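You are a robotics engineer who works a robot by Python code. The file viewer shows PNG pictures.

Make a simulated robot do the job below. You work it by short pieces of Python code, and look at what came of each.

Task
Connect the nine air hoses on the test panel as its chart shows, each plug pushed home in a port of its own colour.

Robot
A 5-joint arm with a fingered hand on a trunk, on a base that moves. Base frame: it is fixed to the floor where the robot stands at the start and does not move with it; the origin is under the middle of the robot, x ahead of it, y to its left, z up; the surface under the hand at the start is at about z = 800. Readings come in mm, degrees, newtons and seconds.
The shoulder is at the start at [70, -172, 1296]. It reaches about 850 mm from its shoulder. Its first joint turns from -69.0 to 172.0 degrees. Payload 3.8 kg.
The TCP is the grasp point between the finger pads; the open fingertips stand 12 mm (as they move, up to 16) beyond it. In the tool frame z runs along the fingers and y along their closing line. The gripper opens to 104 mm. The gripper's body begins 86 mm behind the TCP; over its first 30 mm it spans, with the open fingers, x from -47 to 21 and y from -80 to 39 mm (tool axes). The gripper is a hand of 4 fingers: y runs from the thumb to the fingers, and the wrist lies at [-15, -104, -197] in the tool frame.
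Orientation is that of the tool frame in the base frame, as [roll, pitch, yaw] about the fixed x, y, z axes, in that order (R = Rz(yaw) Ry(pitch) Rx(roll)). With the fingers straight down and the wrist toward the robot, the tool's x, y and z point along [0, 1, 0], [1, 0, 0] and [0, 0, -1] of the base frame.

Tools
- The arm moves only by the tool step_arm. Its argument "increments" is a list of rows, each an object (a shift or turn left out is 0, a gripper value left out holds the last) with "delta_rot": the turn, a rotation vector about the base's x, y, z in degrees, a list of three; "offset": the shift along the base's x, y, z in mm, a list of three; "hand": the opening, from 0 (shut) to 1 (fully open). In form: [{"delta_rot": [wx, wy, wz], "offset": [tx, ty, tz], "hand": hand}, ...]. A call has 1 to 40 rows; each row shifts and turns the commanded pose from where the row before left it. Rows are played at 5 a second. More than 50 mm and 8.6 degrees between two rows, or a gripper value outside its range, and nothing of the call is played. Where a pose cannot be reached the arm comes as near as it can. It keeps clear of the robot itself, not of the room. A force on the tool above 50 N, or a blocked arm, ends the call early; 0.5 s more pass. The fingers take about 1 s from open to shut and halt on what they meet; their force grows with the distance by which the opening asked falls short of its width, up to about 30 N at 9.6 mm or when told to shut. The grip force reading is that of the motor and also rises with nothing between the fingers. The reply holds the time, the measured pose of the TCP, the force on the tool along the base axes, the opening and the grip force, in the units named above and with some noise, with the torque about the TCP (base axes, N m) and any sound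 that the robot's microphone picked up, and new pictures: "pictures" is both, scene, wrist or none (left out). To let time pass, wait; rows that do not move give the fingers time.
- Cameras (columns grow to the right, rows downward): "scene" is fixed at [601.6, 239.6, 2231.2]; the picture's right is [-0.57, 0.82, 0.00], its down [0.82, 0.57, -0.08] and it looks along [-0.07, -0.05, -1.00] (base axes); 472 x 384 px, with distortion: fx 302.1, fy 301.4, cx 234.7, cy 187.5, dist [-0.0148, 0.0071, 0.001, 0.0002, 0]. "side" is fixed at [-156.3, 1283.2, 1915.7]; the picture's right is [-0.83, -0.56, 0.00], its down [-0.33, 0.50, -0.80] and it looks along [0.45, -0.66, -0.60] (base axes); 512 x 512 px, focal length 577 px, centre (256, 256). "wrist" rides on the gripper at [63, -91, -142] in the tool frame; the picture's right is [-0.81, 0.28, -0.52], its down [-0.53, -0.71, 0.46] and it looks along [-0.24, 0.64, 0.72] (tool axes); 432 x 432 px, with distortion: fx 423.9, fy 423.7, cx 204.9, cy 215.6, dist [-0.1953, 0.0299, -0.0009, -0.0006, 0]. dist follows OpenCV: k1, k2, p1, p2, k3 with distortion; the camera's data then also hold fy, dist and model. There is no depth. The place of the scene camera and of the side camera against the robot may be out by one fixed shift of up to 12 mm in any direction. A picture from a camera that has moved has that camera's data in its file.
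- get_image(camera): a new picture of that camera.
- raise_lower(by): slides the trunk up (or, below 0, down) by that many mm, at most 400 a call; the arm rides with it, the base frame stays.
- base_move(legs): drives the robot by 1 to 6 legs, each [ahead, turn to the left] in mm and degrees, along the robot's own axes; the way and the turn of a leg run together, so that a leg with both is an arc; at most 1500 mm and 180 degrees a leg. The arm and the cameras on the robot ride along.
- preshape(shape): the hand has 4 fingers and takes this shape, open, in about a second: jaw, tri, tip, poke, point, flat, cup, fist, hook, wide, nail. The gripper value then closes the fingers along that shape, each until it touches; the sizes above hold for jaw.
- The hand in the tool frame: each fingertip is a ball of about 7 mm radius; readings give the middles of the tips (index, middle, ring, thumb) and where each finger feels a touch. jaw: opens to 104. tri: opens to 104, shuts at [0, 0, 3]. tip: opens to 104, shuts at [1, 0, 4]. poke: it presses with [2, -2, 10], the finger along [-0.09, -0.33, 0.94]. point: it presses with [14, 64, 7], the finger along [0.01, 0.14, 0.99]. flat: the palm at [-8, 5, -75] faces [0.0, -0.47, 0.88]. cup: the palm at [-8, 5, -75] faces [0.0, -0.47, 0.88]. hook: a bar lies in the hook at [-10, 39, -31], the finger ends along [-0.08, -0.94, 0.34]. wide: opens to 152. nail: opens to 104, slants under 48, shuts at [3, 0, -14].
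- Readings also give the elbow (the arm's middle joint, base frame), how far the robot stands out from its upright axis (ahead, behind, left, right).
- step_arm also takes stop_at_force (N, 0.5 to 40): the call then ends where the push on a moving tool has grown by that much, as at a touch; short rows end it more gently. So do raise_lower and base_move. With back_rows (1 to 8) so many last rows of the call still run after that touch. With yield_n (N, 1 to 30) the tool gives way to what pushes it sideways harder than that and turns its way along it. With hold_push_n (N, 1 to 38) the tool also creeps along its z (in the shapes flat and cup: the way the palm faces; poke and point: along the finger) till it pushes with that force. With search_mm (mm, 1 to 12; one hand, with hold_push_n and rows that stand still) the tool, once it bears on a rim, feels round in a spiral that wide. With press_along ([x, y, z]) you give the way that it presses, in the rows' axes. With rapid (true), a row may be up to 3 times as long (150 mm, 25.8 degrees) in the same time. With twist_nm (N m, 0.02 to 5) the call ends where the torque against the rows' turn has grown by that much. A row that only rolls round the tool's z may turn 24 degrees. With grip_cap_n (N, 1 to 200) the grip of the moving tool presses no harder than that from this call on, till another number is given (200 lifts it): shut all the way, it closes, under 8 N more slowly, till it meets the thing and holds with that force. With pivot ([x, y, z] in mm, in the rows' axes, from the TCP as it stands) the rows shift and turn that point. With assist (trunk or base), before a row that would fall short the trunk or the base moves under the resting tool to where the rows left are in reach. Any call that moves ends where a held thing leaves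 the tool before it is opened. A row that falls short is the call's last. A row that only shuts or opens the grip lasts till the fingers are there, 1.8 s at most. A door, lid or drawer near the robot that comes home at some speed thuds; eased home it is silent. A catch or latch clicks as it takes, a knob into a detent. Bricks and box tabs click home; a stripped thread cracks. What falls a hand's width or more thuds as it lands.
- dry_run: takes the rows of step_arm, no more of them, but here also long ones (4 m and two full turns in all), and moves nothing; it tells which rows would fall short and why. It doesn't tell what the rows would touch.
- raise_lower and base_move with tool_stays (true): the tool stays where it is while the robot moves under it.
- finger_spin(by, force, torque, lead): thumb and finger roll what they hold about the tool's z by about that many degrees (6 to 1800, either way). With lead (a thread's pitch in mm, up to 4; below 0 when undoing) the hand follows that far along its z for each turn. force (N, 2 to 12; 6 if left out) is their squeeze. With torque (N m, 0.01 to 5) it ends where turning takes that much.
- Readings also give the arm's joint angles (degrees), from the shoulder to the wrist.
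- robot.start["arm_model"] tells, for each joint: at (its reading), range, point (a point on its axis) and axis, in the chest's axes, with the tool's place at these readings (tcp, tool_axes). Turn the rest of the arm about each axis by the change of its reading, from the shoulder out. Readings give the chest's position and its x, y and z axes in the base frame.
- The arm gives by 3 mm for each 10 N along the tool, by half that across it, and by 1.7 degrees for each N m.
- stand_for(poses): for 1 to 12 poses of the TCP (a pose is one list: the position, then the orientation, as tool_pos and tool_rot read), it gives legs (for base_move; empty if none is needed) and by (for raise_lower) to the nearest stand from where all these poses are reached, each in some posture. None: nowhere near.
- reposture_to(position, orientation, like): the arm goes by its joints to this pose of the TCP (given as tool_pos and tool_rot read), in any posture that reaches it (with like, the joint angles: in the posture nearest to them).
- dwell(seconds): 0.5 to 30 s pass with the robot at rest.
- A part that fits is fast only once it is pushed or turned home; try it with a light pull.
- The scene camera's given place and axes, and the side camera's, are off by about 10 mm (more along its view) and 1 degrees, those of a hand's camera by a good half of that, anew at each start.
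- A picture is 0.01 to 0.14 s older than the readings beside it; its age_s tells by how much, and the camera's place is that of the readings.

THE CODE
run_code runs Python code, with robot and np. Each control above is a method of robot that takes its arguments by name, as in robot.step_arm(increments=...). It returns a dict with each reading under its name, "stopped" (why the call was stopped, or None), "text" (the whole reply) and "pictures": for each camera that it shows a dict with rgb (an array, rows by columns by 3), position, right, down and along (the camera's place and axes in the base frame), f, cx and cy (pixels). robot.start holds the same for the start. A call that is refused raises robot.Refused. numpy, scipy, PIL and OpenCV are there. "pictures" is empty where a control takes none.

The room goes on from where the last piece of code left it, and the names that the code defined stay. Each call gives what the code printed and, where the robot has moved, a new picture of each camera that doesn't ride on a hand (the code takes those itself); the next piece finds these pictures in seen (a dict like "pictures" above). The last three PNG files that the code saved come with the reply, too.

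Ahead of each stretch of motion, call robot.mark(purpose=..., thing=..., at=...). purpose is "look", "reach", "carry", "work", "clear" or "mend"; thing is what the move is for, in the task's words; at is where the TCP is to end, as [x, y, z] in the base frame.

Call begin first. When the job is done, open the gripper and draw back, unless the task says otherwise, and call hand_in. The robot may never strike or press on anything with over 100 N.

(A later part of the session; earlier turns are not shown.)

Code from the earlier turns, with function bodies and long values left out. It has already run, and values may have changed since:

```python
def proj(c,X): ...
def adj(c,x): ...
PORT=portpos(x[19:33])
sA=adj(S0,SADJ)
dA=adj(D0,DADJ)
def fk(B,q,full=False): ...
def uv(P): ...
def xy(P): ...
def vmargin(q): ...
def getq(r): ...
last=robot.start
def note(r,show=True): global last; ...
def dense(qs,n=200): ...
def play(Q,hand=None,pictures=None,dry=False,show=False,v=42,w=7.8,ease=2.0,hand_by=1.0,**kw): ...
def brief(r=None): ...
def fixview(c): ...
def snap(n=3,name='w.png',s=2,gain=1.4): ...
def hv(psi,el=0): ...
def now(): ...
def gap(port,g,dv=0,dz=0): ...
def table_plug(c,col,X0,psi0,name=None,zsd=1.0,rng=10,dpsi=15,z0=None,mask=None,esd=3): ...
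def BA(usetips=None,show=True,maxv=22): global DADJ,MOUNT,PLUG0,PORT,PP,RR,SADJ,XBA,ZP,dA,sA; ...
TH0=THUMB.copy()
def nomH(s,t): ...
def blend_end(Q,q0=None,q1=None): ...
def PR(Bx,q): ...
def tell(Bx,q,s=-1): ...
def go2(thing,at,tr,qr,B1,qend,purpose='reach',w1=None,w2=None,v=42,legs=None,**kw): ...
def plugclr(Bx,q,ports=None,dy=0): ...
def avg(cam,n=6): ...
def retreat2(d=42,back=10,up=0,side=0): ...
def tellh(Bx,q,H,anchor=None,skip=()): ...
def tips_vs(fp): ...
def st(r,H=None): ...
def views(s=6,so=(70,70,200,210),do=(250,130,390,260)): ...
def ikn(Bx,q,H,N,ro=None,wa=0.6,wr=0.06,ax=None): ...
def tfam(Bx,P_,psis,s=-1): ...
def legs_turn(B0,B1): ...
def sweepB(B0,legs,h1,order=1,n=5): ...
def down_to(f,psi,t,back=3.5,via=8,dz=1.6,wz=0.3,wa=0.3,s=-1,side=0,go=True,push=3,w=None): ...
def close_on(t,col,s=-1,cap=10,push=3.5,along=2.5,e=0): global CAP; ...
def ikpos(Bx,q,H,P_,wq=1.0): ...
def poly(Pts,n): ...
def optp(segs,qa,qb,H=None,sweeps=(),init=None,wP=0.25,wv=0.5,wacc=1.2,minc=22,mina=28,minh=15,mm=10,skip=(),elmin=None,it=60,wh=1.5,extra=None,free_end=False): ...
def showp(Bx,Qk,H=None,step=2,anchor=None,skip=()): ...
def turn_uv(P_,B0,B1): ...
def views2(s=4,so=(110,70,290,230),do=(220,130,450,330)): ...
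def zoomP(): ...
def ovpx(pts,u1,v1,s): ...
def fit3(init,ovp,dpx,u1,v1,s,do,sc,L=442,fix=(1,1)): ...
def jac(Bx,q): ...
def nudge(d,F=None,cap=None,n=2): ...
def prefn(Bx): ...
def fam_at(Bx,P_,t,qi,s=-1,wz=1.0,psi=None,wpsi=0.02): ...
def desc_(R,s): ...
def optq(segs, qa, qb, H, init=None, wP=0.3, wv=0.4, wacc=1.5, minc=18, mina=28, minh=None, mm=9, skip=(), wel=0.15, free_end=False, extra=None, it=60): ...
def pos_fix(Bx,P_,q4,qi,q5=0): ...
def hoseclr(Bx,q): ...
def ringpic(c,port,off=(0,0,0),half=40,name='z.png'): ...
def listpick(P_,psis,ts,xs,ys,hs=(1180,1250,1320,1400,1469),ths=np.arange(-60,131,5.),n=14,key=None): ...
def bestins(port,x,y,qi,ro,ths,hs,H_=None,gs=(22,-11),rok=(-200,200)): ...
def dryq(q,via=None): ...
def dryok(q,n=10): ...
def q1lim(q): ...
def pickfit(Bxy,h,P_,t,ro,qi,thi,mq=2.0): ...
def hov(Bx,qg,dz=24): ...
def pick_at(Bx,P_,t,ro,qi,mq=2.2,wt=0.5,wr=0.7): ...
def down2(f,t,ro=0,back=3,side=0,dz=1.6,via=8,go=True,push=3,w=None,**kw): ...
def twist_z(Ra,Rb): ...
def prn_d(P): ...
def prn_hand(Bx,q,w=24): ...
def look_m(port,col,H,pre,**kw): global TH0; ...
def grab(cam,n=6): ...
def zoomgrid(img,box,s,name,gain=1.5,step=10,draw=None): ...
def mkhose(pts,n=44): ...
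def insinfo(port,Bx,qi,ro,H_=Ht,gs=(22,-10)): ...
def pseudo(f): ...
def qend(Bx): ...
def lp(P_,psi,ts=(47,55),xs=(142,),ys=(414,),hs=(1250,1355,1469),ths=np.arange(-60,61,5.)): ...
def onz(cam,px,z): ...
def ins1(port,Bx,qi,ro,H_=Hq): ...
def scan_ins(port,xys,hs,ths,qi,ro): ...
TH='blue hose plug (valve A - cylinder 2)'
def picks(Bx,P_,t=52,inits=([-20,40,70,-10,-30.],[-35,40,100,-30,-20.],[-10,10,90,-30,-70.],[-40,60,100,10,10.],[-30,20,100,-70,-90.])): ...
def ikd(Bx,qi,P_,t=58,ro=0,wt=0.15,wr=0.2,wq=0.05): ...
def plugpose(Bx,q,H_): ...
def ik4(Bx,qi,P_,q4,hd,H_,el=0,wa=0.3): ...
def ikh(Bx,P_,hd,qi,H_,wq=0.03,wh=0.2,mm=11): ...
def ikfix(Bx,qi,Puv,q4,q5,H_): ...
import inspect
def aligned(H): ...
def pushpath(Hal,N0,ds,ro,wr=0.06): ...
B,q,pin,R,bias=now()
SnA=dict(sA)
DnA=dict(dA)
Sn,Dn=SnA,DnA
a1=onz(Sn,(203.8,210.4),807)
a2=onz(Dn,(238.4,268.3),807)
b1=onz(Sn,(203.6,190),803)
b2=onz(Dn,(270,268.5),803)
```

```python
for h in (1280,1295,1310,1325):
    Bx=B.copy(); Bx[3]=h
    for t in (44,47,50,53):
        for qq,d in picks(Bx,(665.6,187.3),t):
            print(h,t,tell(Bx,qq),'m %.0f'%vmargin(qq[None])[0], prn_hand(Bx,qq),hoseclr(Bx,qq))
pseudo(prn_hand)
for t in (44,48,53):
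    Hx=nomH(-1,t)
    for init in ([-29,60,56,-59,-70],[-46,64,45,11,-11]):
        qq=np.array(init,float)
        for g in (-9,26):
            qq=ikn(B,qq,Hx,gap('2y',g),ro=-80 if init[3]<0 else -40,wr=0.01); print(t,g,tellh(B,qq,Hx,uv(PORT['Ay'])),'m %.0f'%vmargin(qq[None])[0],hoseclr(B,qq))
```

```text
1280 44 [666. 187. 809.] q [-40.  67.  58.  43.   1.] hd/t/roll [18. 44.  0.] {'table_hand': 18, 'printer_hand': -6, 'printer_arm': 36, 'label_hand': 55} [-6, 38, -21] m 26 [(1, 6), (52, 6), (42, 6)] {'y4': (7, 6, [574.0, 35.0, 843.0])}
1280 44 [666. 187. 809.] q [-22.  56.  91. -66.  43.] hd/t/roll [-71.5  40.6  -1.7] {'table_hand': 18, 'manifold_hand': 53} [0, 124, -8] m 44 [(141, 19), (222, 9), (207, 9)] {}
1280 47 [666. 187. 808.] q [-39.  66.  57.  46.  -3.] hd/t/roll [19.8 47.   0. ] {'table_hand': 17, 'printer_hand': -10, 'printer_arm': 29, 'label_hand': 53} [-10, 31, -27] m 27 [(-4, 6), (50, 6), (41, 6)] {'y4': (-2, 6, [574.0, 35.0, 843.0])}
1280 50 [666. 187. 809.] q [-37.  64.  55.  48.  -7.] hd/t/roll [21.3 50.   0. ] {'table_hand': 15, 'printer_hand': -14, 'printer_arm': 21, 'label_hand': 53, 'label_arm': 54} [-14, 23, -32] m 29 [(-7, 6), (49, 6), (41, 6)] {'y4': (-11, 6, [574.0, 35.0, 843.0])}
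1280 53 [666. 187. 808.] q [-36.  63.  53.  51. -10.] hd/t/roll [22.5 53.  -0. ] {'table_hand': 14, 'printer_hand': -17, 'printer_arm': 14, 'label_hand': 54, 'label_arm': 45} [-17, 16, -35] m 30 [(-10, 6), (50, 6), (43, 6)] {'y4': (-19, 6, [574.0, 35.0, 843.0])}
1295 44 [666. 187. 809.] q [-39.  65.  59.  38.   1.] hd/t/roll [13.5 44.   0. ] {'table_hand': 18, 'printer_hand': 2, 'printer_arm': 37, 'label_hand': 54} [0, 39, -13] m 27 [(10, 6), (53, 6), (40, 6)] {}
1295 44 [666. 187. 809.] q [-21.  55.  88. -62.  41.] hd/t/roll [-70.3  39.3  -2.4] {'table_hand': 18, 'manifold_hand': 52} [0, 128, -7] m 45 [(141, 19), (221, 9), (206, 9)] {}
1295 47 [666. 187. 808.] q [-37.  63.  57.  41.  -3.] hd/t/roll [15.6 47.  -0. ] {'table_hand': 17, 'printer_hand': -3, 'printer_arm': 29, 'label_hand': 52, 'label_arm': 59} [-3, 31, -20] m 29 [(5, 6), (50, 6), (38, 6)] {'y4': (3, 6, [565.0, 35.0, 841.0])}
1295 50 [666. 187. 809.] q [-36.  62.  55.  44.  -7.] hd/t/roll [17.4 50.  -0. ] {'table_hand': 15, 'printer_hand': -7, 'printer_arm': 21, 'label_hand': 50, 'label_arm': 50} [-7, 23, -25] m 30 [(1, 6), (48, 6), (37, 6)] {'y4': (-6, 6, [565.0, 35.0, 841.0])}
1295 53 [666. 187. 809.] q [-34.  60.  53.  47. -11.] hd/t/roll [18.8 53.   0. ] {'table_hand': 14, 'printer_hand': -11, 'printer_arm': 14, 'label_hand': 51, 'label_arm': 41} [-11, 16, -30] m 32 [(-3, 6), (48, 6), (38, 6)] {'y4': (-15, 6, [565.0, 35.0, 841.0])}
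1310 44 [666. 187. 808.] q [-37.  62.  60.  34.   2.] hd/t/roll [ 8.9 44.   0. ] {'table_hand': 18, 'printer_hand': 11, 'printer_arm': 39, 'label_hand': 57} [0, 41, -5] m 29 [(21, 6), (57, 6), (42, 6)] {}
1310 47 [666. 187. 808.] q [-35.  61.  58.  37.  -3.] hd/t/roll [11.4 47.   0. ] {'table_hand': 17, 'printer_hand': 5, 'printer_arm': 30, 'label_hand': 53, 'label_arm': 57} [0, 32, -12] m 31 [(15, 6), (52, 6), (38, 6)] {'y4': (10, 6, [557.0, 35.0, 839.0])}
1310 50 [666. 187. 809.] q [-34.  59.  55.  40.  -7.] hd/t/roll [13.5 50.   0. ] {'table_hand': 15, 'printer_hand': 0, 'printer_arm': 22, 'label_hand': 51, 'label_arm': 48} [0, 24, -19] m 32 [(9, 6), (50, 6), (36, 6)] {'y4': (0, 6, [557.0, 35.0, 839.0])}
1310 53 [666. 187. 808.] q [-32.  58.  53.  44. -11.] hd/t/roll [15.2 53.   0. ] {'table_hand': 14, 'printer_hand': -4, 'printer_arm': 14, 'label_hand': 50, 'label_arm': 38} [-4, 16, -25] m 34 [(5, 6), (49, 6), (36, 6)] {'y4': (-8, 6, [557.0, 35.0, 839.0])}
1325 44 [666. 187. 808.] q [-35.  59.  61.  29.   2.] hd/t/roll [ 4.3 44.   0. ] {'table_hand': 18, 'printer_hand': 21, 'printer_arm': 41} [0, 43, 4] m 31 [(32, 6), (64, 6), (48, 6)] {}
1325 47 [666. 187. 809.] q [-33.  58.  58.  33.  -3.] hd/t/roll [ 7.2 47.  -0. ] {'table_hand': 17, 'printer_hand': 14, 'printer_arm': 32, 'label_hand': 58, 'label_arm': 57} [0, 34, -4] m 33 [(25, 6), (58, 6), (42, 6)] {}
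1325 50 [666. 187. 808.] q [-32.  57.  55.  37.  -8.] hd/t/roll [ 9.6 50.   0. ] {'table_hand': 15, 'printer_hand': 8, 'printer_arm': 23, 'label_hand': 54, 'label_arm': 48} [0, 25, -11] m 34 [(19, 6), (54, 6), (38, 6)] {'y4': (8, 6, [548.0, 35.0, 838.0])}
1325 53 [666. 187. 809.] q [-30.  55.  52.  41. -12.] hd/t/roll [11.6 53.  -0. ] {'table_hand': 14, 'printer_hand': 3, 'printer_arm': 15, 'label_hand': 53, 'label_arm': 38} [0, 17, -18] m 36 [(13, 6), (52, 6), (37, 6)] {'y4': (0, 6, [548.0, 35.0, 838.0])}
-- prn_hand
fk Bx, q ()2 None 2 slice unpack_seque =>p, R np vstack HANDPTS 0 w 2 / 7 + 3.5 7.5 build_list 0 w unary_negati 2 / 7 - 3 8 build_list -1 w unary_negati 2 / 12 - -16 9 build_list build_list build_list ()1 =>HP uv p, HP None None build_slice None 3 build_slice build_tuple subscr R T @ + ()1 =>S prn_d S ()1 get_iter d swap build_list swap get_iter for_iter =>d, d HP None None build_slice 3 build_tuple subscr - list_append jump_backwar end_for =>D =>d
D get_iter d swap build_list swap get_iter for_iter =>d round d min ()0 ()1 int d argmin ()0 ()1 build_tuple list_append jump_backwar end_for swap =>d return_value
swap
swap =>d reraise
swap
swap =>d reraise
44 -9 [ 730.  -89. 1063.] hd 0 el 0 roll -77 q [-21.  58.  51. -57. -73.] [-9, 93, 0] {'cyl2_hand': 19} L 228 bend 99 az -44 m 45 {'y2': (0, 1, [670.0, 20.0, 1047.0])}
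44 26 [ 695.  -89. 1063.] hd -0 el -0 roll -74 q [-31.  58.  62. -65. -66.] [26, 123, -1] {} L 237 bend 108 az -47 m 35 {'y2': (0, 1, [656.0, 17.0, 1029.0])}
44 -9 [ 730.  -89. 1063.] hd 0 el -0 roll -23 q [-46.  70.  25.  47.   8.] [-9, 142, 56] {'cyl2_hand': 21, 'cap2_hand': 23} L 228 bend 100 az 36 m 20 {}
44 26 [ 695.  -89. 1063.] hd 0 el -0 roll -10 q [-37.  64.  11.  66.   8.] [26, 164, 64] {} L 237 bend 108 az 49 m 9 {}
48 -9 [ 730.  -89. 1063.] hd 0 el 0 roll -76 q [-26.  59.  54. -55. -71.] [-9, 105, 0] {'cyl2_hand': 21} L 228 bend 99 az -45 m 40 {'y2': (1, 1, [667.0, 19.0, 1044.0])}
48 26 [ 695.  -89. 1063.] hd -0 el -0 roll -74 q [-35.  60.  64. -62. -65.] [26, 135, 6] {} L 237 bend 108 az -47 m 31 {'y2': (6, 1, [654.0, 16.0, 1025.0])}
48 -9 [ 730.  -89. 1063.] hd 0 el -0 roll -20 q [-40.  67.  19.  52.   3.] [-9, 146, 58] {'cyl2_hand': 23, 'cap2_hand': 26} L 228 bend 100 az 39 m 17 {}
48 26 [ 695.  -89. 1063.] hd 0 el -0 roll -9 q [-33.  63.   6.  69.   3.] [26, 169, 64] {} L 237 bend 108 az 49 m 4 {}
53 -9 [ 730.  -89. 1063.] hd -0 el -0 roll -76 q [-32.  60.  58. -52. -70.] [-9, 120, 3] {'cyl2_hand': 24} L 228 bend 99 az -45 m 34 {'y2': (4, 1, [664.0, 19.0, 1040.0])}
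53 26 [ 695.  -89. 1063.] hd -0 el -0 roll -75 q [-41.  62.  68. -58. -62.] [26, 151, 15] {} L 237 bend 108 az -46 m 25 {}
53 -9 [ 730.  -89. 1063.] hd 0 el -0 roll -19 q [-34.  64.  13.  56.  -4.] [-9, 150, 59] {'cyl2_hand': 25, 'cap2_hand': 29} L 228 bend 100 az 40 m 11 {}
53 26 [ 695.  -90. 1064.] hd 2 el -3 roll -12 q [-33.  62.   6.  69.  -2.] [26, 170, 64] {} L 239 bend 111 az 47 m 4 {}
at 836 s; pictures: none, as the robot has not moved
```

```python
B,q,pin,R,bias=now()
Bp=B.copy(); Bp[3]=1310
qg=picks(Bp,(665.6,187.3),47)[0][0]; qh=hov(Bp,qg,26)
print(tell(Bp,qg)); print(tell(Bp,qh),prn_hand(Bp,qh)); print(tell(B,qh))
rq=retreat2(d=50,back=10,up=14)
for k in rq: print(tell(B,k),hoseclr(B,k),plugclr(B,k))
H0=nomH(-1,47)
qm=ikfix(B,rq[-1],(600,10,1035),5,-18,H0)
for cand in ([qm],[ikfix(B,rq[-1],(610,20,1040),20,-15,H0)],[ikfix(B,rq[-1],(610,20,1040),-15,-25,H0)]):
    Q=dense([q]+list(rq)+cand+[qh],60)
    print('--')
    for k in Q[::5]: print(tell(B,k),'m %.0f'%vmargin(k[None])[0],hoseclr(B,k))
```

```text
[666. 187. 808.] q [-35.  61.  58.  37.  -3.] hd/t/roll [11.4 47.   0. ] {'table_hand': 17, 'printer_hand': 5, 'printer_arm': 30, 'label_hand': 53, 'label_arm': 57} [0, 32, -12]
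[666. 187. 834.] q [-40.  66.  58.  43.  -3.] hd/t/roll [19.  46.5 -1.5] {'table_hand': 42, 'printer_hand': 0, 'printer_arm': 59, 'label_hand': 55} [0, 61, -1] [(6, 6), (52, 6), (43, 6)]
[ 666.  187. 1006.] q [-40.  66.  58.  43.  -3.] hd/t/roll [19.  46.5 -1.5] {} [52, 119, 75]
[706. -78. 997.] q [-53.  67.  54.   1. -18.] hd/t/roll [ -0.7  50.1 -53.7] {'cyl1_hand': 49, 'cyl2_hand': 54} [27, 148, 1] {'y2': (1, 5, [654.0, 16.0, 1025.0])} {'2b': 13.2, 'face': 28.8}
[ 688.  -70. 1008.] q [-61.  72.  67. -17.  -9.] hd/t/roll [ -6.7  51.4 -60.6] {'cyl1_hand': 59} [46, 163, -5] {'y2': (-5, 5, [652.0, 16.0, 1021.0])} {'2b': 26.4, 'face': 48.1}
[ 672.  -64. 1020.] q [-61.  72.  76. -34. -10.] hd/t/roll [-22.5  64.4 -66.5] {} [61, 183, -8] {'y2': (-8, 17, [648.0, 14.0, 1013.0])} {'face': 62.0}
--
[724. -85. 990.] q [-41.  61.  42.   8. -28.] hd/t/roll [ -6.4  58.2 -52.3] {'manifold_hand': 59, 'cyl1_hand': 39, 'cyl2_hand': 36} [10, 140, 7] m 25 {}
[714. -83. 996.] q [-49.  65.  49.   5. -21.] hd/t/roll [ -2.2  52.8 -52.8] {'cyl1_hand': 46, 'cyl2_hand': 47} [20, 144, 7] m 17 {'y2': (8, 5, [654.0, 16.0, 1025.0])}
[702. -76. 999.] q [-55.  69.  57.  -1. -15.] hd/t/roll [ -0.5  48.9 -54.6] {'cyl1_hand': 51, 'cyl2_hand': 58} [31, 151, -2] m 11 {'y2': (-2, 5, [654.0, 16.0, 1025.0])}
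[ 691.  -73. 1007.] q [-61.  72.  65. -13. -10.] hd/t/roll [ -4.8  50.  -59.5] {'cyl1_hand': 57} [43, 159, -5] m 5 {'y2': (-4, 5, [654.0, 16.0, 1025.0])}
[ 676.  -65. 1016.] q [-61.  72.  74. -30. -10.] hd/t/roll [-18.2  60.7 -65.2] {} [57, 178, -7] m 5 {'y2': (-6, 17, [648.0, 14.0, 1013.0])}
[ 675.  -60. 1021.] q [-63.  74.  76. -32. -11.] hd/t/roll [-14.1  59.1 -68. ] {} [59, 181, -10] m 3 {'y2': (-9, 17, [648.0, 14.0, 1013.0])}
[ 674.  -37. 1011.] q [-73.  82.  75. -18. -14.] hd/t/roll [ 33.1  24.7 -67.7] {} [61, 173, -8] m -7 {'y2': (-8, 15, [646.0, 13.0, 1008.0])}
[639.  -8. 984.] q [-83.  89.  75.  -1. -18.] hd/t/roll [ 64.9   4.  -54. ] {} [85, 166, 1] m -17 {}
[609.  14. 971.] q [-83.  90.  74.  11. -18.] hd/t/roll [ 65.3   6.6 -43.5] {} [74, 163, 4] m -17 {}
[606.  44. 972.] q [-79.  88.  72.  21. -16.] hd/t/roll [ 57.3  14.8 -36.5] {} [79, 153, 21] m -13 {}
[622.  81. 983.] q [-69.  83.  68.  29. -13.] hd/t/roll [ 44.7  26.1 -29.1] {} [102, 140, 45] m -3 {}
[647. 130. 997.] q [-55.  75.  63.  37.  -8.] hd/t/roll [ 29.8  38.5 -17.2] {} [68, 127, 64] m 11 {}
--
[724. -85. 990.] q [-41.  61.  42.   8. -28.] hd/t/roll [ -6.4  58.2 -52.3] {'manifold_hand': 59, 'cyl1_hand': 39, 'cyl2_hand': 36} [10, 140, 7] m 25 {}
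[714. -83. 996.] q [-49.  65.  49.   5. -21.] hd/t/roll [ -2.2  52.8 -52.8] {'cyl1_hand': 46, 'cyl2_hand': 47} [20, 144, 7] m 17 {'y2': (8, 5, [654.0, 16.0, 1025.0])}
[702. -76. 999.] q [-55.  69.  57.  -1. -15.] hd/t/roll [ -0.5  48.9 -54.6] {'cyl1_hand': 51, 'cyl2_hand': 58} [31, 151, -2] m 11 {'y2': (-2, 5, [654.0, 16.0, 1025.0])}
[ 691.  -74. 1007.] q [-61.  72.  65. -13. -10.] hd/t/roll [ -4.8  50.  -59.5] {'cyl1_hand': 57} [43, 159, -5] m 5 {'y2': (-4, 5, [654.0, 16.0, 1025.0])}
[ 676.  -65. 1016.] q [-61.  72.  74. -30. -10.] hd/t/roll [-18.1  60.6 -65.1] {} [57, 178, -7] m 5 {'y2': (-6, 17, [648.0, 14.0, 1013.0])}
[ 676.  -59. 1019.] q [-63.  73.  75. -31. -10.] hd/t/roll [-14.1  58.7 -67. ] {} [59, 180, -11] m 3 {'y2': (-11, 17, [648.0, 14.0, 1013.0])}
[ 679.  -31. 1006.] q [-71.  81.  73. -12. -12.] hd/t/roll [ 26.3  30.1 -63.3] {} [58, 164, -7] m -5 {'y2': (-7, 14, [652.0, 16.0, 1021.0])}
[652.   2. 988.] q [-80.  88.  70.   9. -14.] hd/t/roll [ 55.8  11.5 -49.2] {} [73, 148, -6] m -14 {'y2': (9, 10, [654.0, 16.0, 1025.0])}
[629.  16. 984.] q [-82.  90.  67.  22. -15.] hd/t/roll [ 61.4   9.7 -39.3] {} [88, 139, -11] m -16 {}
[627.  37. 989.] q [-78.  88.  65.  30. -14.] hd/t/roll [ 55.4  15.9 -33.5] {} [94, 133, 7] m -12 {}
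[636.  73. 997.] q [-68.  83.  62.  37. -11.] hd/t/roll [ 43.9  26.4 -26.6] {} [88, 128, 32] m -2 {}
[ 651.  126. 1004.] q [-54.  75.  60.  42.  -7.] hd/t/roll [ 29.9  38.5 -15.3] {} [62, 122, 59] m 12 {}
--
[724. -85. 990.] q [-41.  61.  42.   8. -28.] hd/t/roll [ -6.4  58.2 -52.3] {'manifold_hand': 59, 'cyl1_hand': 39, 'cyl2_hand': 36} [10, 140, 7] m 25 {}
[714. -83. 996.] q [-49.  65.  49.   5. -22.] hd/t/roll [ -2.2  52.8 -52.8] {'cyl1_hand': 46, 'cyl2_hand': 47} [20, 144, 7] m 17 {'y2': (8, 5, [654.0, 16.0, 1025.0])}
[702. -76. 999.] q [-55.  68.  57.  -1. -15.] hd/t/roll [ -0.5  49.  -54.6] {'cyl1_hand': 51, 'cyl2_hand': 58} [31, 151, -2] m 11 {'y2': (-1, 5, [654.0, 16.0, 1025.0])}
[ 692.  -74. 1007.] q [-61.  72.  65. -13. -10.] hd/t/roll [ -4.6  49.9 -59.4] {'cyl1_hand': 57} [42, 159, -4] m 5 {'y2': (-4, 5, [654.0, 16.0, 1025.0])}
[ 679.  -70. 1018.] q [-61.  72.  73. -30. -10.] hd/t/roll [-18.9  61.3 -65.4] {} [54, 176, -2] m 5 {'y2': (-1, 5, [652.0, 16.0, 1021.0])}
[ 670.  -48. 1017.] q [-63.  74.  78. -33. -12.] hd/t/roll [-11.7  57.5 -68.1] {} [66, 187, -3] m 3 {'y2': (-2, 17, [646.0, 13.0, 1008.0])}
[ 663.  -16. 1012.] q [-74.  83.  82. -26. -19.] hd/t/roll [ 44.9  16.7 -71.6] {} [69, 189, 0] m -8 {'y2': (0, 16, [641.0, 11.0, 996.0])}
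[635.  11. 989.] q [-82.  90.  83. -16. -25.] hd/t/roll [ 78.4  -4.5 -61.1] {} [88, 192, -10] m -16 {}
[617.  32. 974.] q [-81.  89.  82.  -7. -24.] hd/t/roll [ 71.9   3.9 -53.6] {} [75, 187, 7] m -15 {}
[618.  60. 970.] q [-76.  87.  79.   4. -22.] hd/t/roll [ 60.3  15.4 -46.6] {} [80, 172, 29] m -10 {}
[634.  95. 978.] q [-67.  82.  74.  17. -18.] hd/t/roll [ 45.   28.6 -37.2] {} [89, 151, 56] m -1 {}
[655. 139. 994.] q [-54.  75.  66.  31. -11.] hd/t/roll [ 29.3  40.5 -21.3] {} [62, 131, 72] m 12 {}
at 836 s; pictures: none, as the robot has not moved
```

```python
H00={'s':-1,'X':np.zeros(3),'a':H0['a'],'t':47,'e':0}
r1=ikfix(B,q,(703,-87,1000),-8,-25,H00)
r2=ikfix(B,r1,(655,-82,1010),-38,-30,H00)
r3=ikfix(B,r2,(602,-18,1012),-60,-36,H00)
r4=ikfix(B,r3,(602,70,1010),-56,-30,H00)
r5=ikfix(B,r4,(634,145,985),-32,-20,H00)
r6=ikfix(B,r5,(652,190,972),5,-10,H00)
Q=dense([q,r1,r2,r3,r4,r5,r6,qg],80)
for k in list(Q[::4])+[Q[-1]]: print(tell(B,k),'m %.0f'%vmargin(k[None])[0],hoseclr(B,k),plugclr(B,k))
```

```text
[724. -85. 990.] q [-41.  61.  42.   8. -28.] hd/t/roll [ -6.4  58.2 -52.3] {'manifold_hand': 59, 'cyl1_hand': 39, 'cyl2_hand': 36} [10, 140, 7] m 25 {} {'2b': 5.6, 'face': 11.8}
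[721. -88. 997.] q [-45.  63.  47.   3. -26.] hd/t/roll [ -5.1  56.4 -55.5] {'cyl1_hand': 43, 'cyl2_hand': 39} [13, 142, 1] m 21 {} {'2b': -0.6, 'face': 15.0}
[ 715.  -89. 1000.] q [-49.  65.  52.  -3. -25.] hd/t/roll [ -4.3  55.1 -59.2] {'cyl1_hand': 48, 'cyl2_hand': 44} [19, 148, -2] m 17 {'y2': (11, 5, [652.0, 16.0, 1021.0])} {'2b': -2.5, 'face': 21.2}
[702. -89. 998.] q [-51.  66.  57. -10. -25.] hd/t/roll [ -4.2  53.9 -62.8] {'cyl1_hand': 58, 'cyl2_hand': 55} [32, 157, -2] m 15 {'y2': (6, 5, [646.0, 13.0, 1008.0])} {'2b': 4.3, 'face': 34.0}
[686. -93. 998.] q [-54.  66.  62. -19. -26.] hd/t/roll [ -5.3  53.9 -68.1] {} [48, 169, 2] m 12 {'y2': (8, 5, [643.0, 12.0, 1000.0])} {'2b': 16.4, 'face': 49.9}
[ 671.  -94. 1004.] q [-55.  66.  68. -29. -28.] hd/t/roll [ -7.9  55.6 -74.2] {} [64, 182, 14] m 11 {} {'face': 65.7}
[ 657.  -84. 1010.] q [-56.  66.  74. -38. -30.] hd/t/roll [-12.   59.3 -78.8] {} [77, 194, 16] m 10 {} {'face': 78.9}
[ 639.  -68. 1014.] q [-56.  65.  80. -48. -33.] hd/t/roll [-21.1  67.3 -82.5] {} [94, 206, 18] m 10 {} {'face': 96.5}
[ 617.  -47. 1016.] q [-54.  63.  86. -57. -35.] hd/t/roll [-27.6  72.7 -84.8] {} [97, 210, 22] m 12 {} {'face': 119.0}
[ 603.   -7. 1010.] q [-54.  63.  92. -60. -36.] hd/t/roll [ -7.5  54.6 -82.1] {} [94, 225, 26] m 12 {} {'face': 133.4}
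[ 605.   61. 1011.] q [-54.  66.  99. -57. -31.] hd/t/roll [ -1.2  52.8 -72.8] {} [114, 242, 49] m 12 {} {'face': 130.8}
[ 610.   85. 1000.] q [-53.  66.  98. -51. -27.] hd/t/roll [ -0.8  52.5 -64.9] {} [116, 236, 63] m 13 {} {'face': 125.8}
[627. 121. 989.] q [-50.  66.  95. -40. -23.] hd/t/roll [  0.6  52.3 -54.2] {} [96, 218, 85] m 16 {} {'face': 108.4}
[639. 150. 981.] q [-47.  66.  92. -29. -19.] hd/t/roll [  2.9  51.4 -44.7] {} [86, 201, 85] m 19 {} {'face': 95.0}
[646. 168. 975.] q [-46.  66.  88. -18. -16.] hd/t/roll [  5.6  49.9 -36.5] {} [83, 187, 85] m 20 {} {'face': 87.5}
[650. 181. 970.] q [-45.  66.  83.  -7. -13.] hd/t/roll [  8.   48.5 -28.9] {} [81, 173, 85] m 21 {} {'face': 82.5}
[654. 189. 969.] q [-43.  65.  78.   3. -10.] hd/t/roll [  9.8  47.6 -22. ] {} [77, 159, 85] m 23 {} {'face': 77.9}
[658. 193. 971.] q [-42.  64.  73.  13.  -8.] hd/t/roll [ 11.   47.2 -15.6] {} [72, 148, 85] m 24 {} {'face': 72.6}
[662. 194. 974.] q [-40.  63.  68.  22.  -6.] hd/t/roll [11.5 46.9 -9.6] {} [68, 139, 85] m 26 {} {'face': 68.7}
[664. 192. 978.] q [-37.  62.  62.  31.  -4.] hd/t/roll [11.6 46.9 -3.9] {} [65, 135, 85] m 29 {} {'face': 66.1}
[666. 187. 980.] q [-35.  61.  58.  37.  -3.] hd/t/roll [11.4 47.   0. ] {} [63, 132, 81] m 31 {} {'face': 64.9}
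at 836 s; pictures: none, as the robot has not moved
```

```python
r0=ikfix(B,q,(712,-83,992),-2,-28,H00)
r1=ikfix(B,q,(697,-82,995),-13,-28,H00)
r2=ikfix(B,r1,(655,-78,1005),-39,-31,H00)
Q=dense([q,r0,r1,r2,r3,r4,r5,r6,qg],100)
for k in list(Q[:50:3]): print(tell(B,k),'m %.0f'%vmargin(k[None])[0],hoseclr(B,k),plugclr(B,k))
play(Q,dry=True,v=40)
```

```text
[724. -85. 990.] q [-41.  61.  42.   8. -28.] hd/t/roll [ -6.4  58.2 -52.3] {'manifold_hand': 59, 'cyl1_hand': 39, 'cyl2_hand': 36} [10, 140, 7] m 25 {} {'2b': 5.6, 'face': 11.8}
[721. -85. 990.] q [-42.  62.  45.   4. -28.] hd/t/roll [ -6.3  57.7 -54.3] {'cyl1_hand': 41, 'cyl2_hand': 39} [13, 143, 7] m 24 {'y2': (12, 5, [650.0, 15.0, 1017.0])} {'2b': 5.7, 'face': 14.9}
[718. -85. 990.] q [-44.  62.  48.   1. -28.] hd/t/roll [ -6.2  57.2 -56.4] {'cyl1_hand': 43, 'cyl2_hand': 43} [17, 146, 6] m 22 {'y2': (9, 5, [650.0, 15.0, 1017.0])} {'2b': 6.1, 'face': 18.6}
[713. -85. 991.] q [-46.  63.  51.  -3. -28.] hd/t/roll [ -6.   56.6 -58.6] {'cyl1_hand': 46, 'cyl2_hand': 47} [21, 150, 6] m 20 {'y2': (6, 5, [648.0, 14.0, 1013.0])} {'2b': 6.1, 'face': 22.7}
[709. -85. 993.] q [-47.  64.  54.  -7. -28.] hd/t/roll [ -5.4  56.  -60.9] {'cyl1_hand': 50, 'cyl2_hand': 51} [25, 152, 4] m 19 {'y2': (4, 5, [646.0, 13.0, 1008.0])} {'2b': 6.3, 'face': 26.8}
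[704. -85. 994.] q [-49.  64.  56. -10. -28.] hd/t/roll [ -5.   55.4 -63.2] {'cyl1_hand': 54, 'cyl2_hand': 55} [30, 156, 1] m 17 {'y2': (2, 5, [646.0, 13.0, 1008.0])} {'2b': 7.7, 'face': 31.9}
[696. -84. 994.] q [-50.  64.  59. -15. -28.] hd/t/roll [ -5.6  55.2 -65.3] {'cyl1_hand': 60} [38, 161, -1] m 16 {'y2': (-1, 5, [644.0, 13.0, 1004.0])} {'2b': 12.4, 'face': 39.7}
[688. -86. 995.] q [-51.  64.  62. -20. -28.] hd/t/roll [ -7.3  55.9 -68.1] {} [46, 167, 0] m 15 {'y2': (0, 5, [641.0, 11.0, 996.0])} {'2b': 17.7, 'face': 48.5}
[679. -87. 997.] q [-52.  64.  65. -26. -29.] hd/t/roll [ -9.9  57.4 -71.4] {} [55, 174, 3] m 14 {'y2': (4, 5, [641.0, 11.0, 996.0])} {'2b': 24.2, 'face': 57.5}
[ 669.  -87. 1001.] q [-53.  64.  69. -32. -30.] hd/t/roll [-13.3  59.8 -74.6] {} [65, 182, 7] m 13 {'y2': (8, 5, [640.0, 11.0, 991.0])} {'face': 66.7}
[ 660.  -83. 1004.] q [-53.  64.  72. -38. -31.] hd/t/roll [-16.8  62.7 -77.1] {} [74, 190, 11] m 13 {'y2': (12, 17, [637.0, 10.0, 983.0])} {'face': 76.0}
[ 650.  -74. 1007.] q [-54.  64.  76. -43. -32.] hd/t/roll [-20.3  65.7 -79.2] {} [84, 198, 9] m 12 {'y2': (10, 17, [637.0, 10.0, 983.0])} {'face': 85.9}
[ 637.  -66. 1011.] q [-54.  63.  79. -49. -33.] hd/t/roll [-25.4  70.3 -81.8] {} [93, 203, 16] m 12 {} {'face': 98.4}
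[ 624.  -54. 1014.] q [-54.  63.  84. -55. -35.] hd/t/roll [-29.6  74.3 -83.9] {} [95, 206, 18] m 12 {} {'face': 111.8}
[ 612.  -38. 1015.] q [-54.  63.  88. -59. -36.] hd/t/roll [-24.7  69.8 -84.7] {} [96, 213, 26] m 12 {} {'face': 124.2}
[ 603.  -14. 1011.] q [-54.  63.  91. -60. -36.] hd/t/roll [ -9.2  55.8 -82.9] {} [94, 222, 29] m 12 {} {'face': 133.2}
[ 604.   29. 1010.] q [-54.  64.  96. -59. -34.] hd/t/roll [ -3.   52.6 -77.6] {} [102, 239, 31] m 12 {} {'face': 132.4}
21 rows; every row is in reach
at 836 s; pictures: scene, side
```

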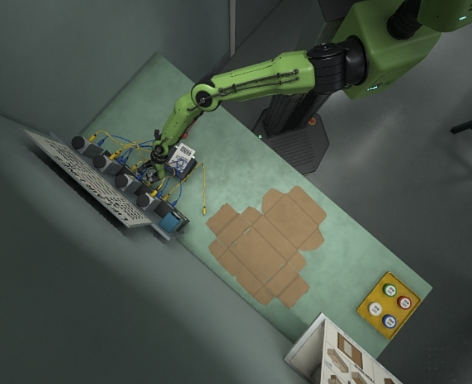

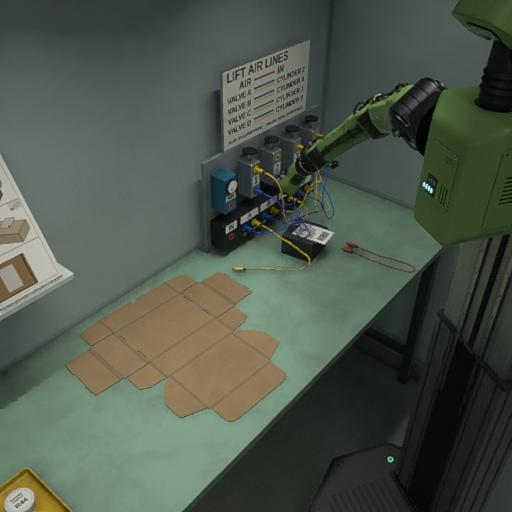

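```python
robot.mark(purpose='clear',thing=TH,at=[float(x) for x in fk(B,Q[32])[0]])
r=play(Q[:33],v=22,stop_at_force=6,grip_cap_n=200); brief(r)
if not r['stopped']:
    TH='yellow hose plug (valve A - cylinder 2)'
    robot.mark(purpose='reach',thing=TH,at=[float(x) for x in fk(Bp,qg)[0]])
    r=play(blend_end(Q[32:],getq(last),qg),v=42,hand=26/104); brief(r)
    B,q,pin,R,bias=now()
    r=note(robot.raise_lower(by=float(1337-B[3]),stop_at_force=5),False); brief(r)
    c=snap(3,gain=1.6,name='w.png')
views(5,so=(120,110,250,230),do=(210,170,350,300))
```

```text
t 839.4 tcp uv [ 650.8  -76.4 1005.1] B [  -0.2  268.4   52.2 1481.3] q [-53.1  63.6  74.  -41.4 -31.8] F uv [ 1.1  0.  -0.8] w 28.9 gf 0.2 bias [-0.7 -0.6 -0.8] [-0.   0.  -0.1] stopped None
t 843.1 tcp uv [662.5 184.8 980.9] B [  -0.6  268.5   52.2 1481.3] q [-35.4  60.4  57.6  37.3  -3.2] F uv [-0.8 -0.4  0.2] w 23.8 gf 0.0 bias [-0.4 -1.2 -0.9] [0.1 0.  0. ] stopped None
t 852.8 tcp uv [663.  185.5 836.4] B [  -0.2  267.3   52.2 1336.6] q [-35.5  60.5  57.8  37.1  -3.1] F uv [-0.2  0.8 -0.1] w 25.0 gf 0.0 bias [-0.2  0.2 -0.9] [ 0.2 -0.   0. ] stopped None
at 853 s; pictures: scene, side, w.png, sd.png, sc.png
```

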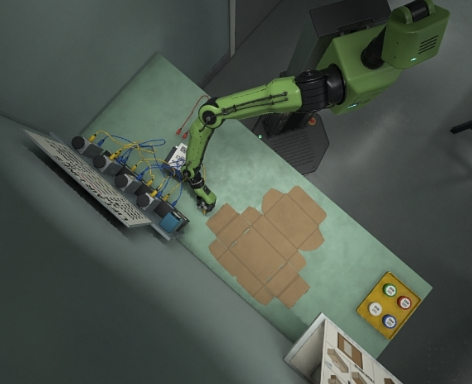

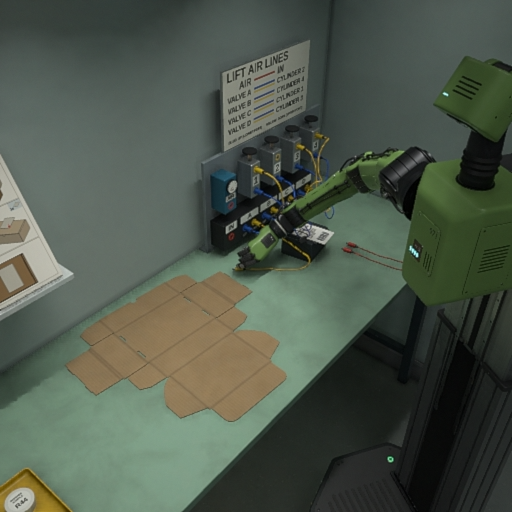

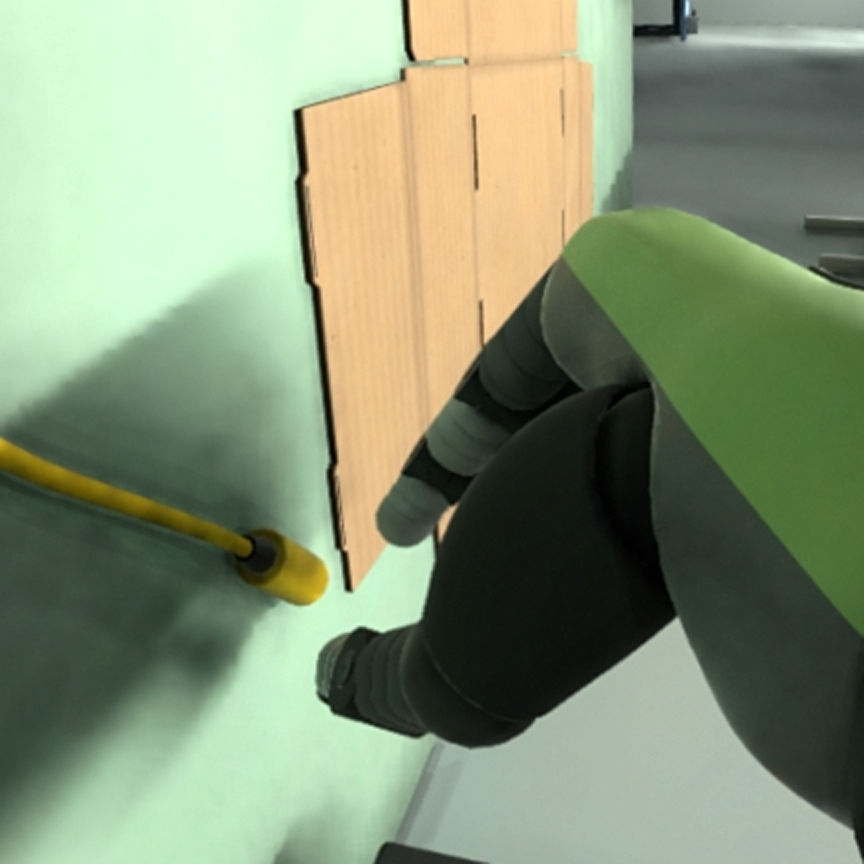

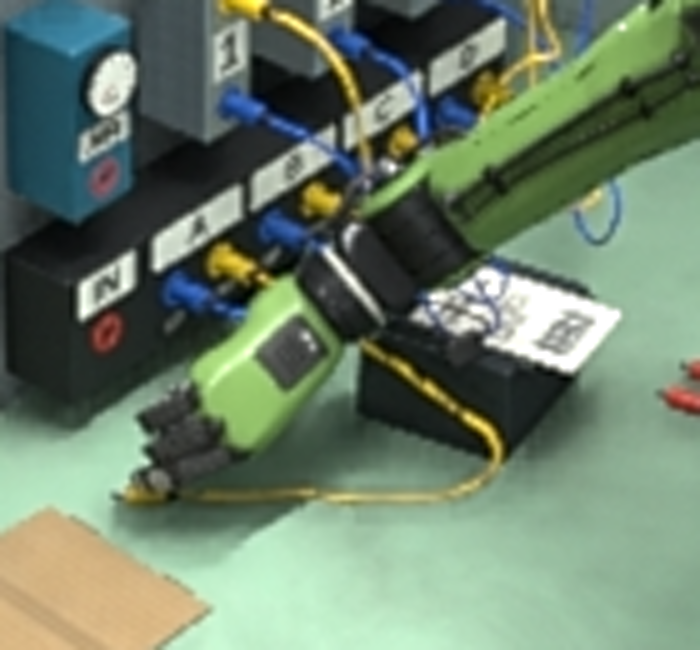

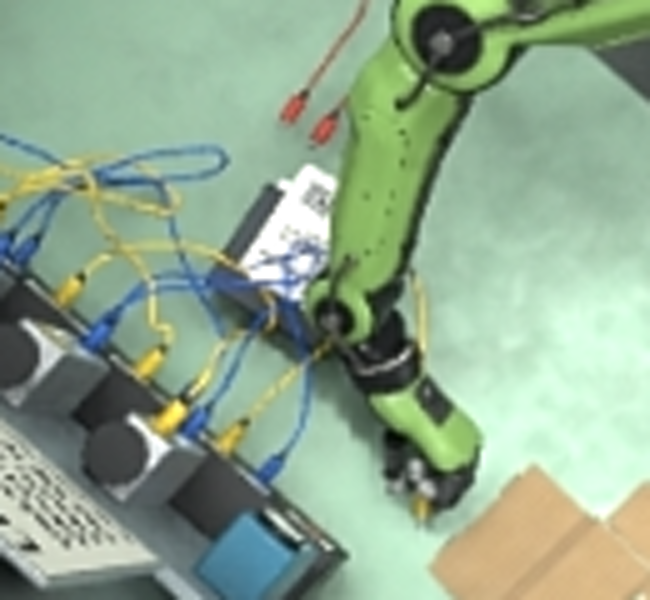

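```python
f=table_plug(c,'y',xy([668.6,190,ZP]),36.9,'h1.png',mask=TH0+[-6,22],esd=3,rng=10,dpsi=15)
print(uv(f['X']),f['x'],f['sd'])
tips_vs(f)
pseudo(tips_vs)
```

```text
on bench [668.66 191.8  807.23] [34.34 -0.22] sd [1.2  1.12 0.79 0.22 0.33] 127 129 0.27
[668.66 191.8  807.23] [684.28 125.12 807.23  34.34  -0.22] [1.2  1.12 0.79 0.22 0.33]
index/thumb along [  2.5 -14.2] across [ 15.6 -22.7] z [833.8 835.1]
-- tips_vs
fused last ()1 None 2 slice unpack_seque =>p, R p np array last 'fingertips' subscr ()1 0 3 build_list subscr R T @ + =>T hv fp 'x' subscr 3 subscr ()1 =>a hv fp 'x' subscr 3 subscr 90 + ()1 =>n print 'index/thumb along' T, fp 'X' subscr - a @ round 1 ()1 'across' T, fp 'X' subscr - n @ round 1 ()1 'z' T None None build_slice 2 build_tuple subscr round 1 ()1 ()6 return_const
at 853 s; pictures: h1.png
```

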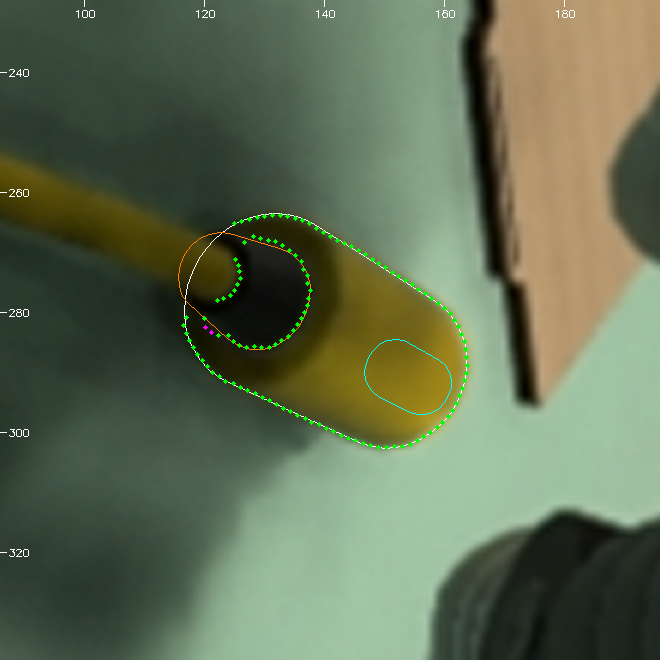

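```python
B,q,pin,R,bias=now()
dxy=hv(34.3)*2.0+hv(124.3)*2.6
qn=pick_at(B,uv(pin+dxy),47,0,q)
print(tell(B,qn))
Bq=B.copy(); Bq[3]=B[3]-27; print(tell(Bq,qn),prn_hand(Bq,qn),hoseclr(Bq,qn))
robot.mark(purpose='reach',thing=TH,at=[float(x) for x in np.r_[(pin+bias+dxy)[:2],809]])
r=play(dense([q,qn],10),v=8,ease=0.5); 
r=note(robot.raise_lower(by=-24.0,stop_at_force=3),False); brief(r)
tips_vs(f)
c=snap(2,gain=1.6,name='w.png')
views(5,so=(150,130,250,230),do=(220,200,340,300))
```

```text
[665. 189. 835.] q [-35.  61.  58.  36.  -3.] hd/t/roll [11.3 47.  -0. ] {'table_hand': 43, 'printer_hand': 10, 'printer_arm': 56, 'label_hand': 56} [10, 58, 10]
[665. 189. 808.] q [-35.  61.  58.  36.  -3.] hd/t/roll [11.3 47.  -0. ] {'table_hand': 16, 'printer_hand': 7, 'printer_arm': 30, 'label_hand': 55, 'label_arm': 57} [-1, 32, -12] [(17, 6), (54, 6), (40, 6)] {'y4': (11, 6, [553.0, 35.0, 839.0])}
t 855.5 tcp uv [662.9 188.  813.7] B [   0.1  267.    52.2 1312.5] q [-35.4  60.6  58.4  36.5  -3. ] F uv [-0.6  0.5 -0.3] w 25.0 gf 0.1 bias [-1.2 -0.7 -0.4] [-0.1  0.  -0. ] stopped None
index/thumb along [  4.5 -12.2] across [ 17.6 -20.7] z [810.9 812.3]
at 856 s; pictures: scene, side, w.png, sd.png, sc.png
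```

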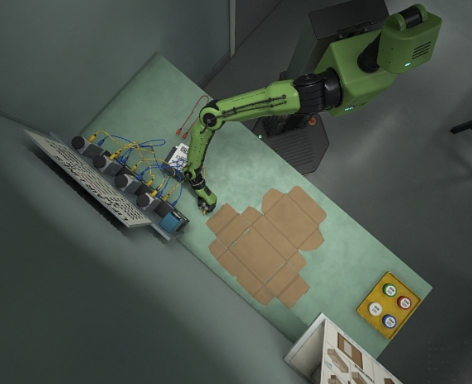

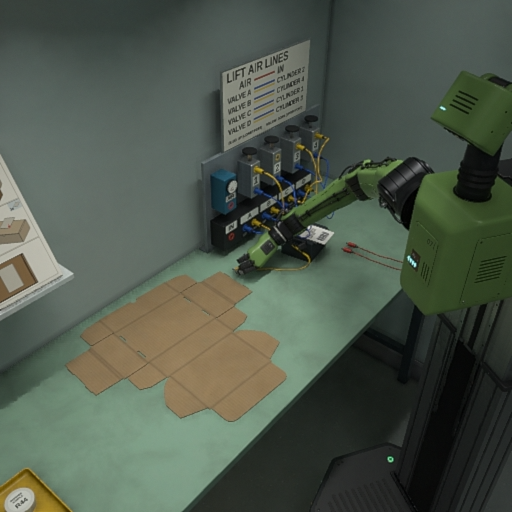

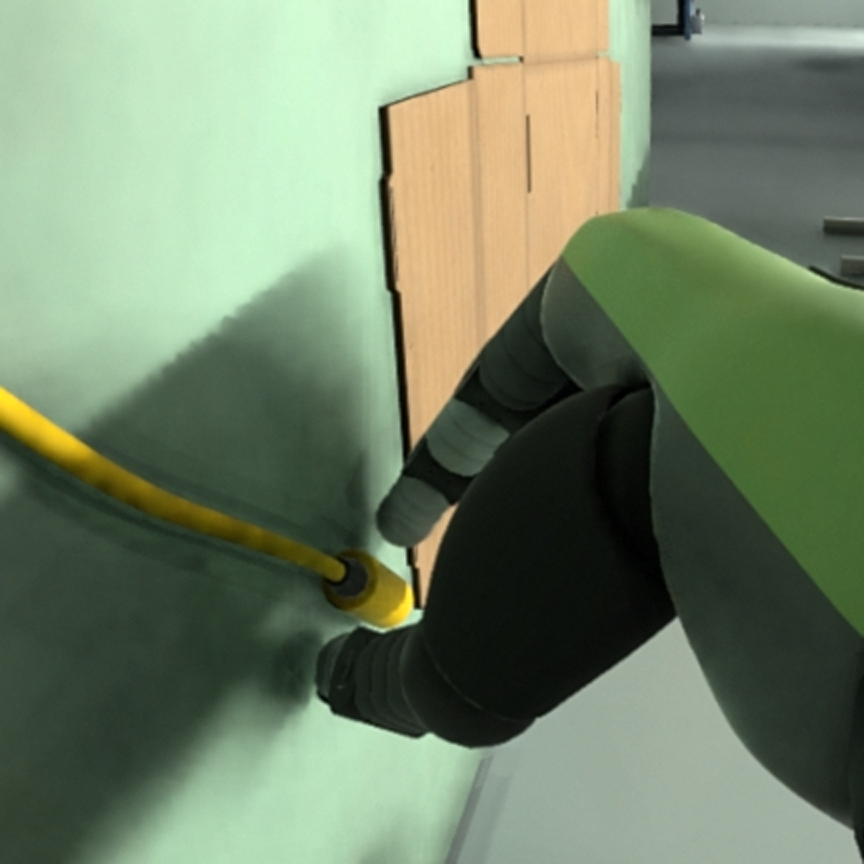

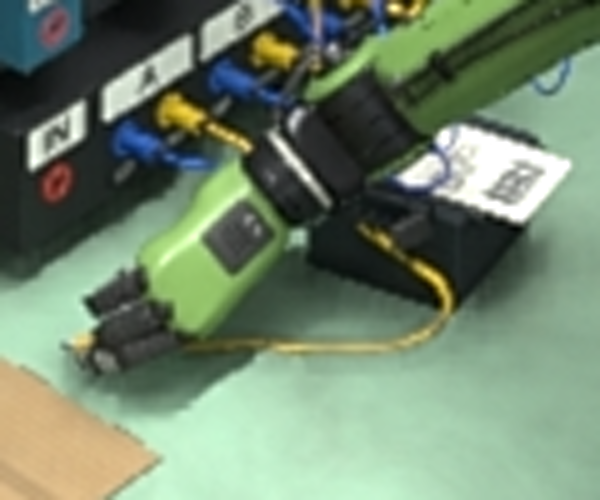

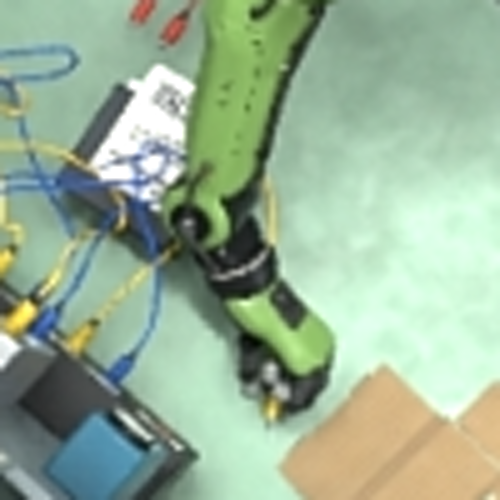

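```python
for i in range(3):
    r=note(robot.step_arm(increments=[{}]*(5 if i==0 else 2),hold_push_n=3,press_along=[0,0,-1],grip_cap_n=200),False); st(r)
    if r['ft_force'][2]>1.3 or r['stopped']: break
tips_vs(f)
c=snap(2,gain=1.6,name='w.png')
f2=table_plug(c,'y',f['X'],34.3,'h1.png',mask=TH0+[-6,22],esd=3,rng=4,dpsi=6)
tips_vs(f2)
```

```text
t 856.6 F [0.0, -0.2, 0.3] w 25.0 gf 0.2 tips [-0.2, 19.8, 4.5] [-0.9, -22.0, 3.2] touch None z 807.8 None
t 857.5 F [0.2, -0.1, -0.2] w 25.0 gf 0.0 tips [-0.2, 19.8, 4.5] [-0.9, -22.0, 3.2] touch None z 808.2 None
t 858.4 F [1.0, -0.5, 0.6] w 25.9 gf 0.1 tips [-0.2, 19.8, 4.5] [-0.9, -22.0, 3.2] touch [None, None, None, [2.9, -24.1, 12.3]] z 807.7 None
index/thumb along [  1.5 -15.4] across [ 20.5 -17.7] z [807.6 808.9]
on bench [667.93 191.81 807.49] [34.59 -0.46] sd [1.49 1.29 0.69 0.54 0.82] 89 93 0.29
index/thumb along [  2.2 -14.9] across [ 20.  -18.1] z [807.6 808.9]
at 858 s; pictures: scene, side, w.png, h1.png
```

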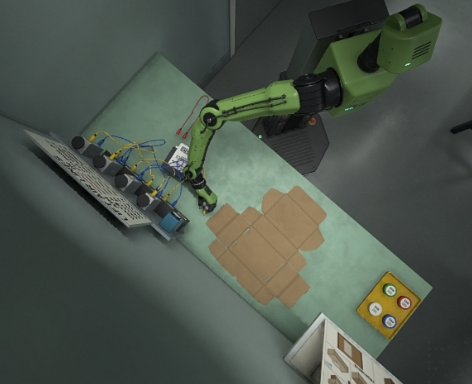

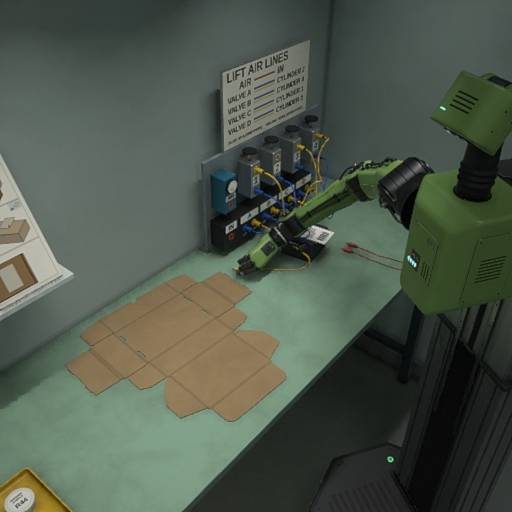

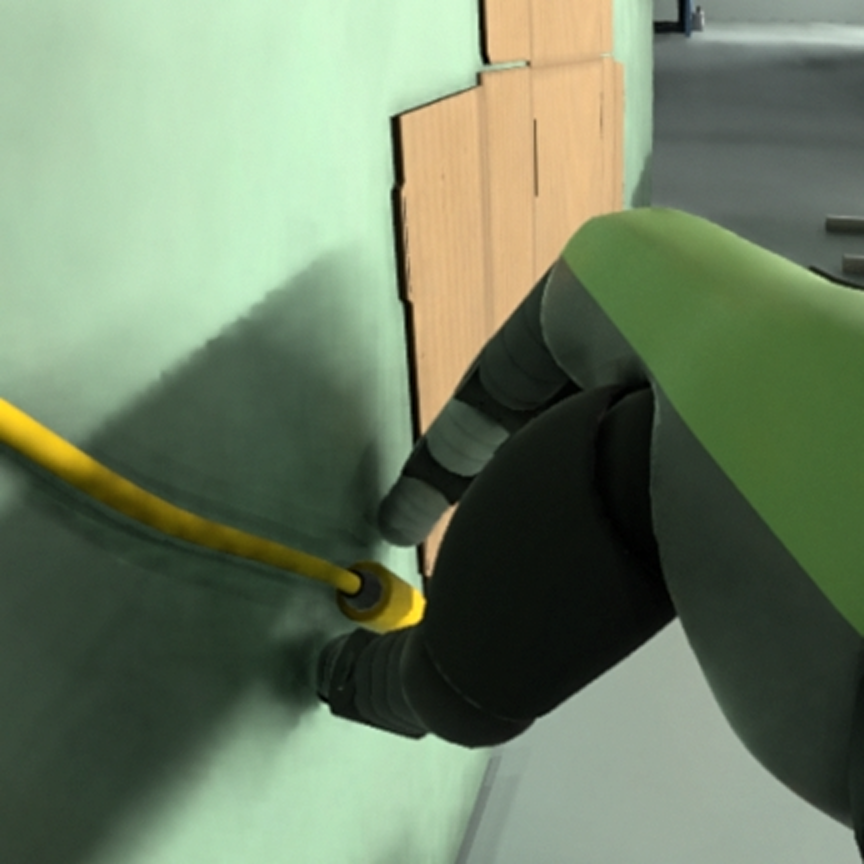

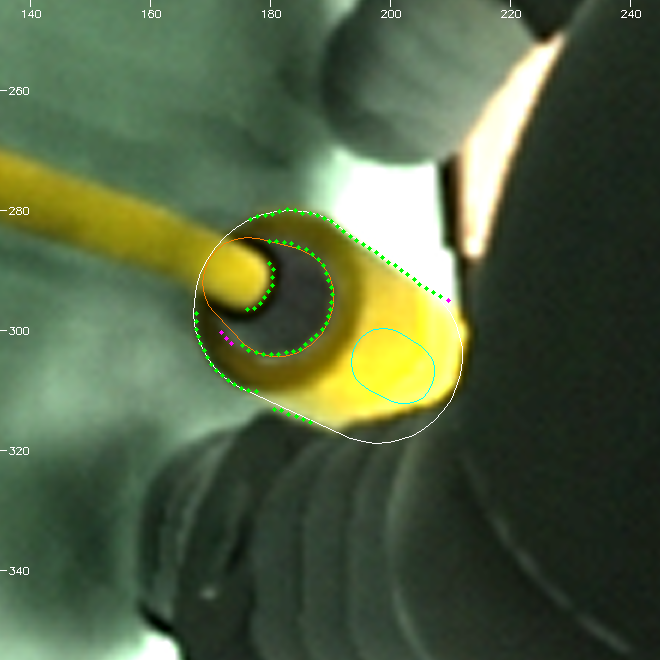

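```python
B,q,pin,R,bias=now()
dxy=hv(34.3)*3.0+hv(124.3)*(-1.8)
d_=desc_(PR(B,q)[1],-1); print(d_)
qn=pick_at(B,uv(pin+dxy),d_[1],d_[2],q); print(tell(B,qn),prn_hand(B,qn))
r=play(dense([q,qn],10),v=4,ease=0.5); brief(r); st(r)
tips_vs(f2)
```

```text
[np.float64(11.167107269024825), np.float64(47.031675954546245), np.float64(0.0429040917793791)]
[666. 190. 807.] q [-35.  60.  59.  35.  -3.] hd/t/roll [10.2 47.   0. ] {'table_hand': 15, 'printer_hand': 10, 'printer_arm': 30, 'label_hand': 57, 'label_arm': 58} [-1, 32, -10] [(20, 6), (56, 6), (41, 6)]
t 859.1 tcp uv [664.3 188.9 810. ] B [  -0.1  267.1   52.2 1312.7] q [-35.   60.   58.5  35.2  -3. ] F uv [-0.9  0.6  1.6] w 26.4 gf 0.0 bias [ 0.2  1.  -0.3] [-0.1  0.1 -0.1] stopped None
t 859.1 F [-0.8, 0.7, 1.6] w 26.4 gf 0.0 tips [-0.2, 19.8, 4.5] [-0.9, -22.0, 3.2] touch [None, None, None, [3.2, -24.0, 11.5]] z 807.4 None
index/thumb along [  6.4 -11.2] across [ 16.5 -21.4] z [807.1 808.7]
at 859 s; pictures: scene, side
```

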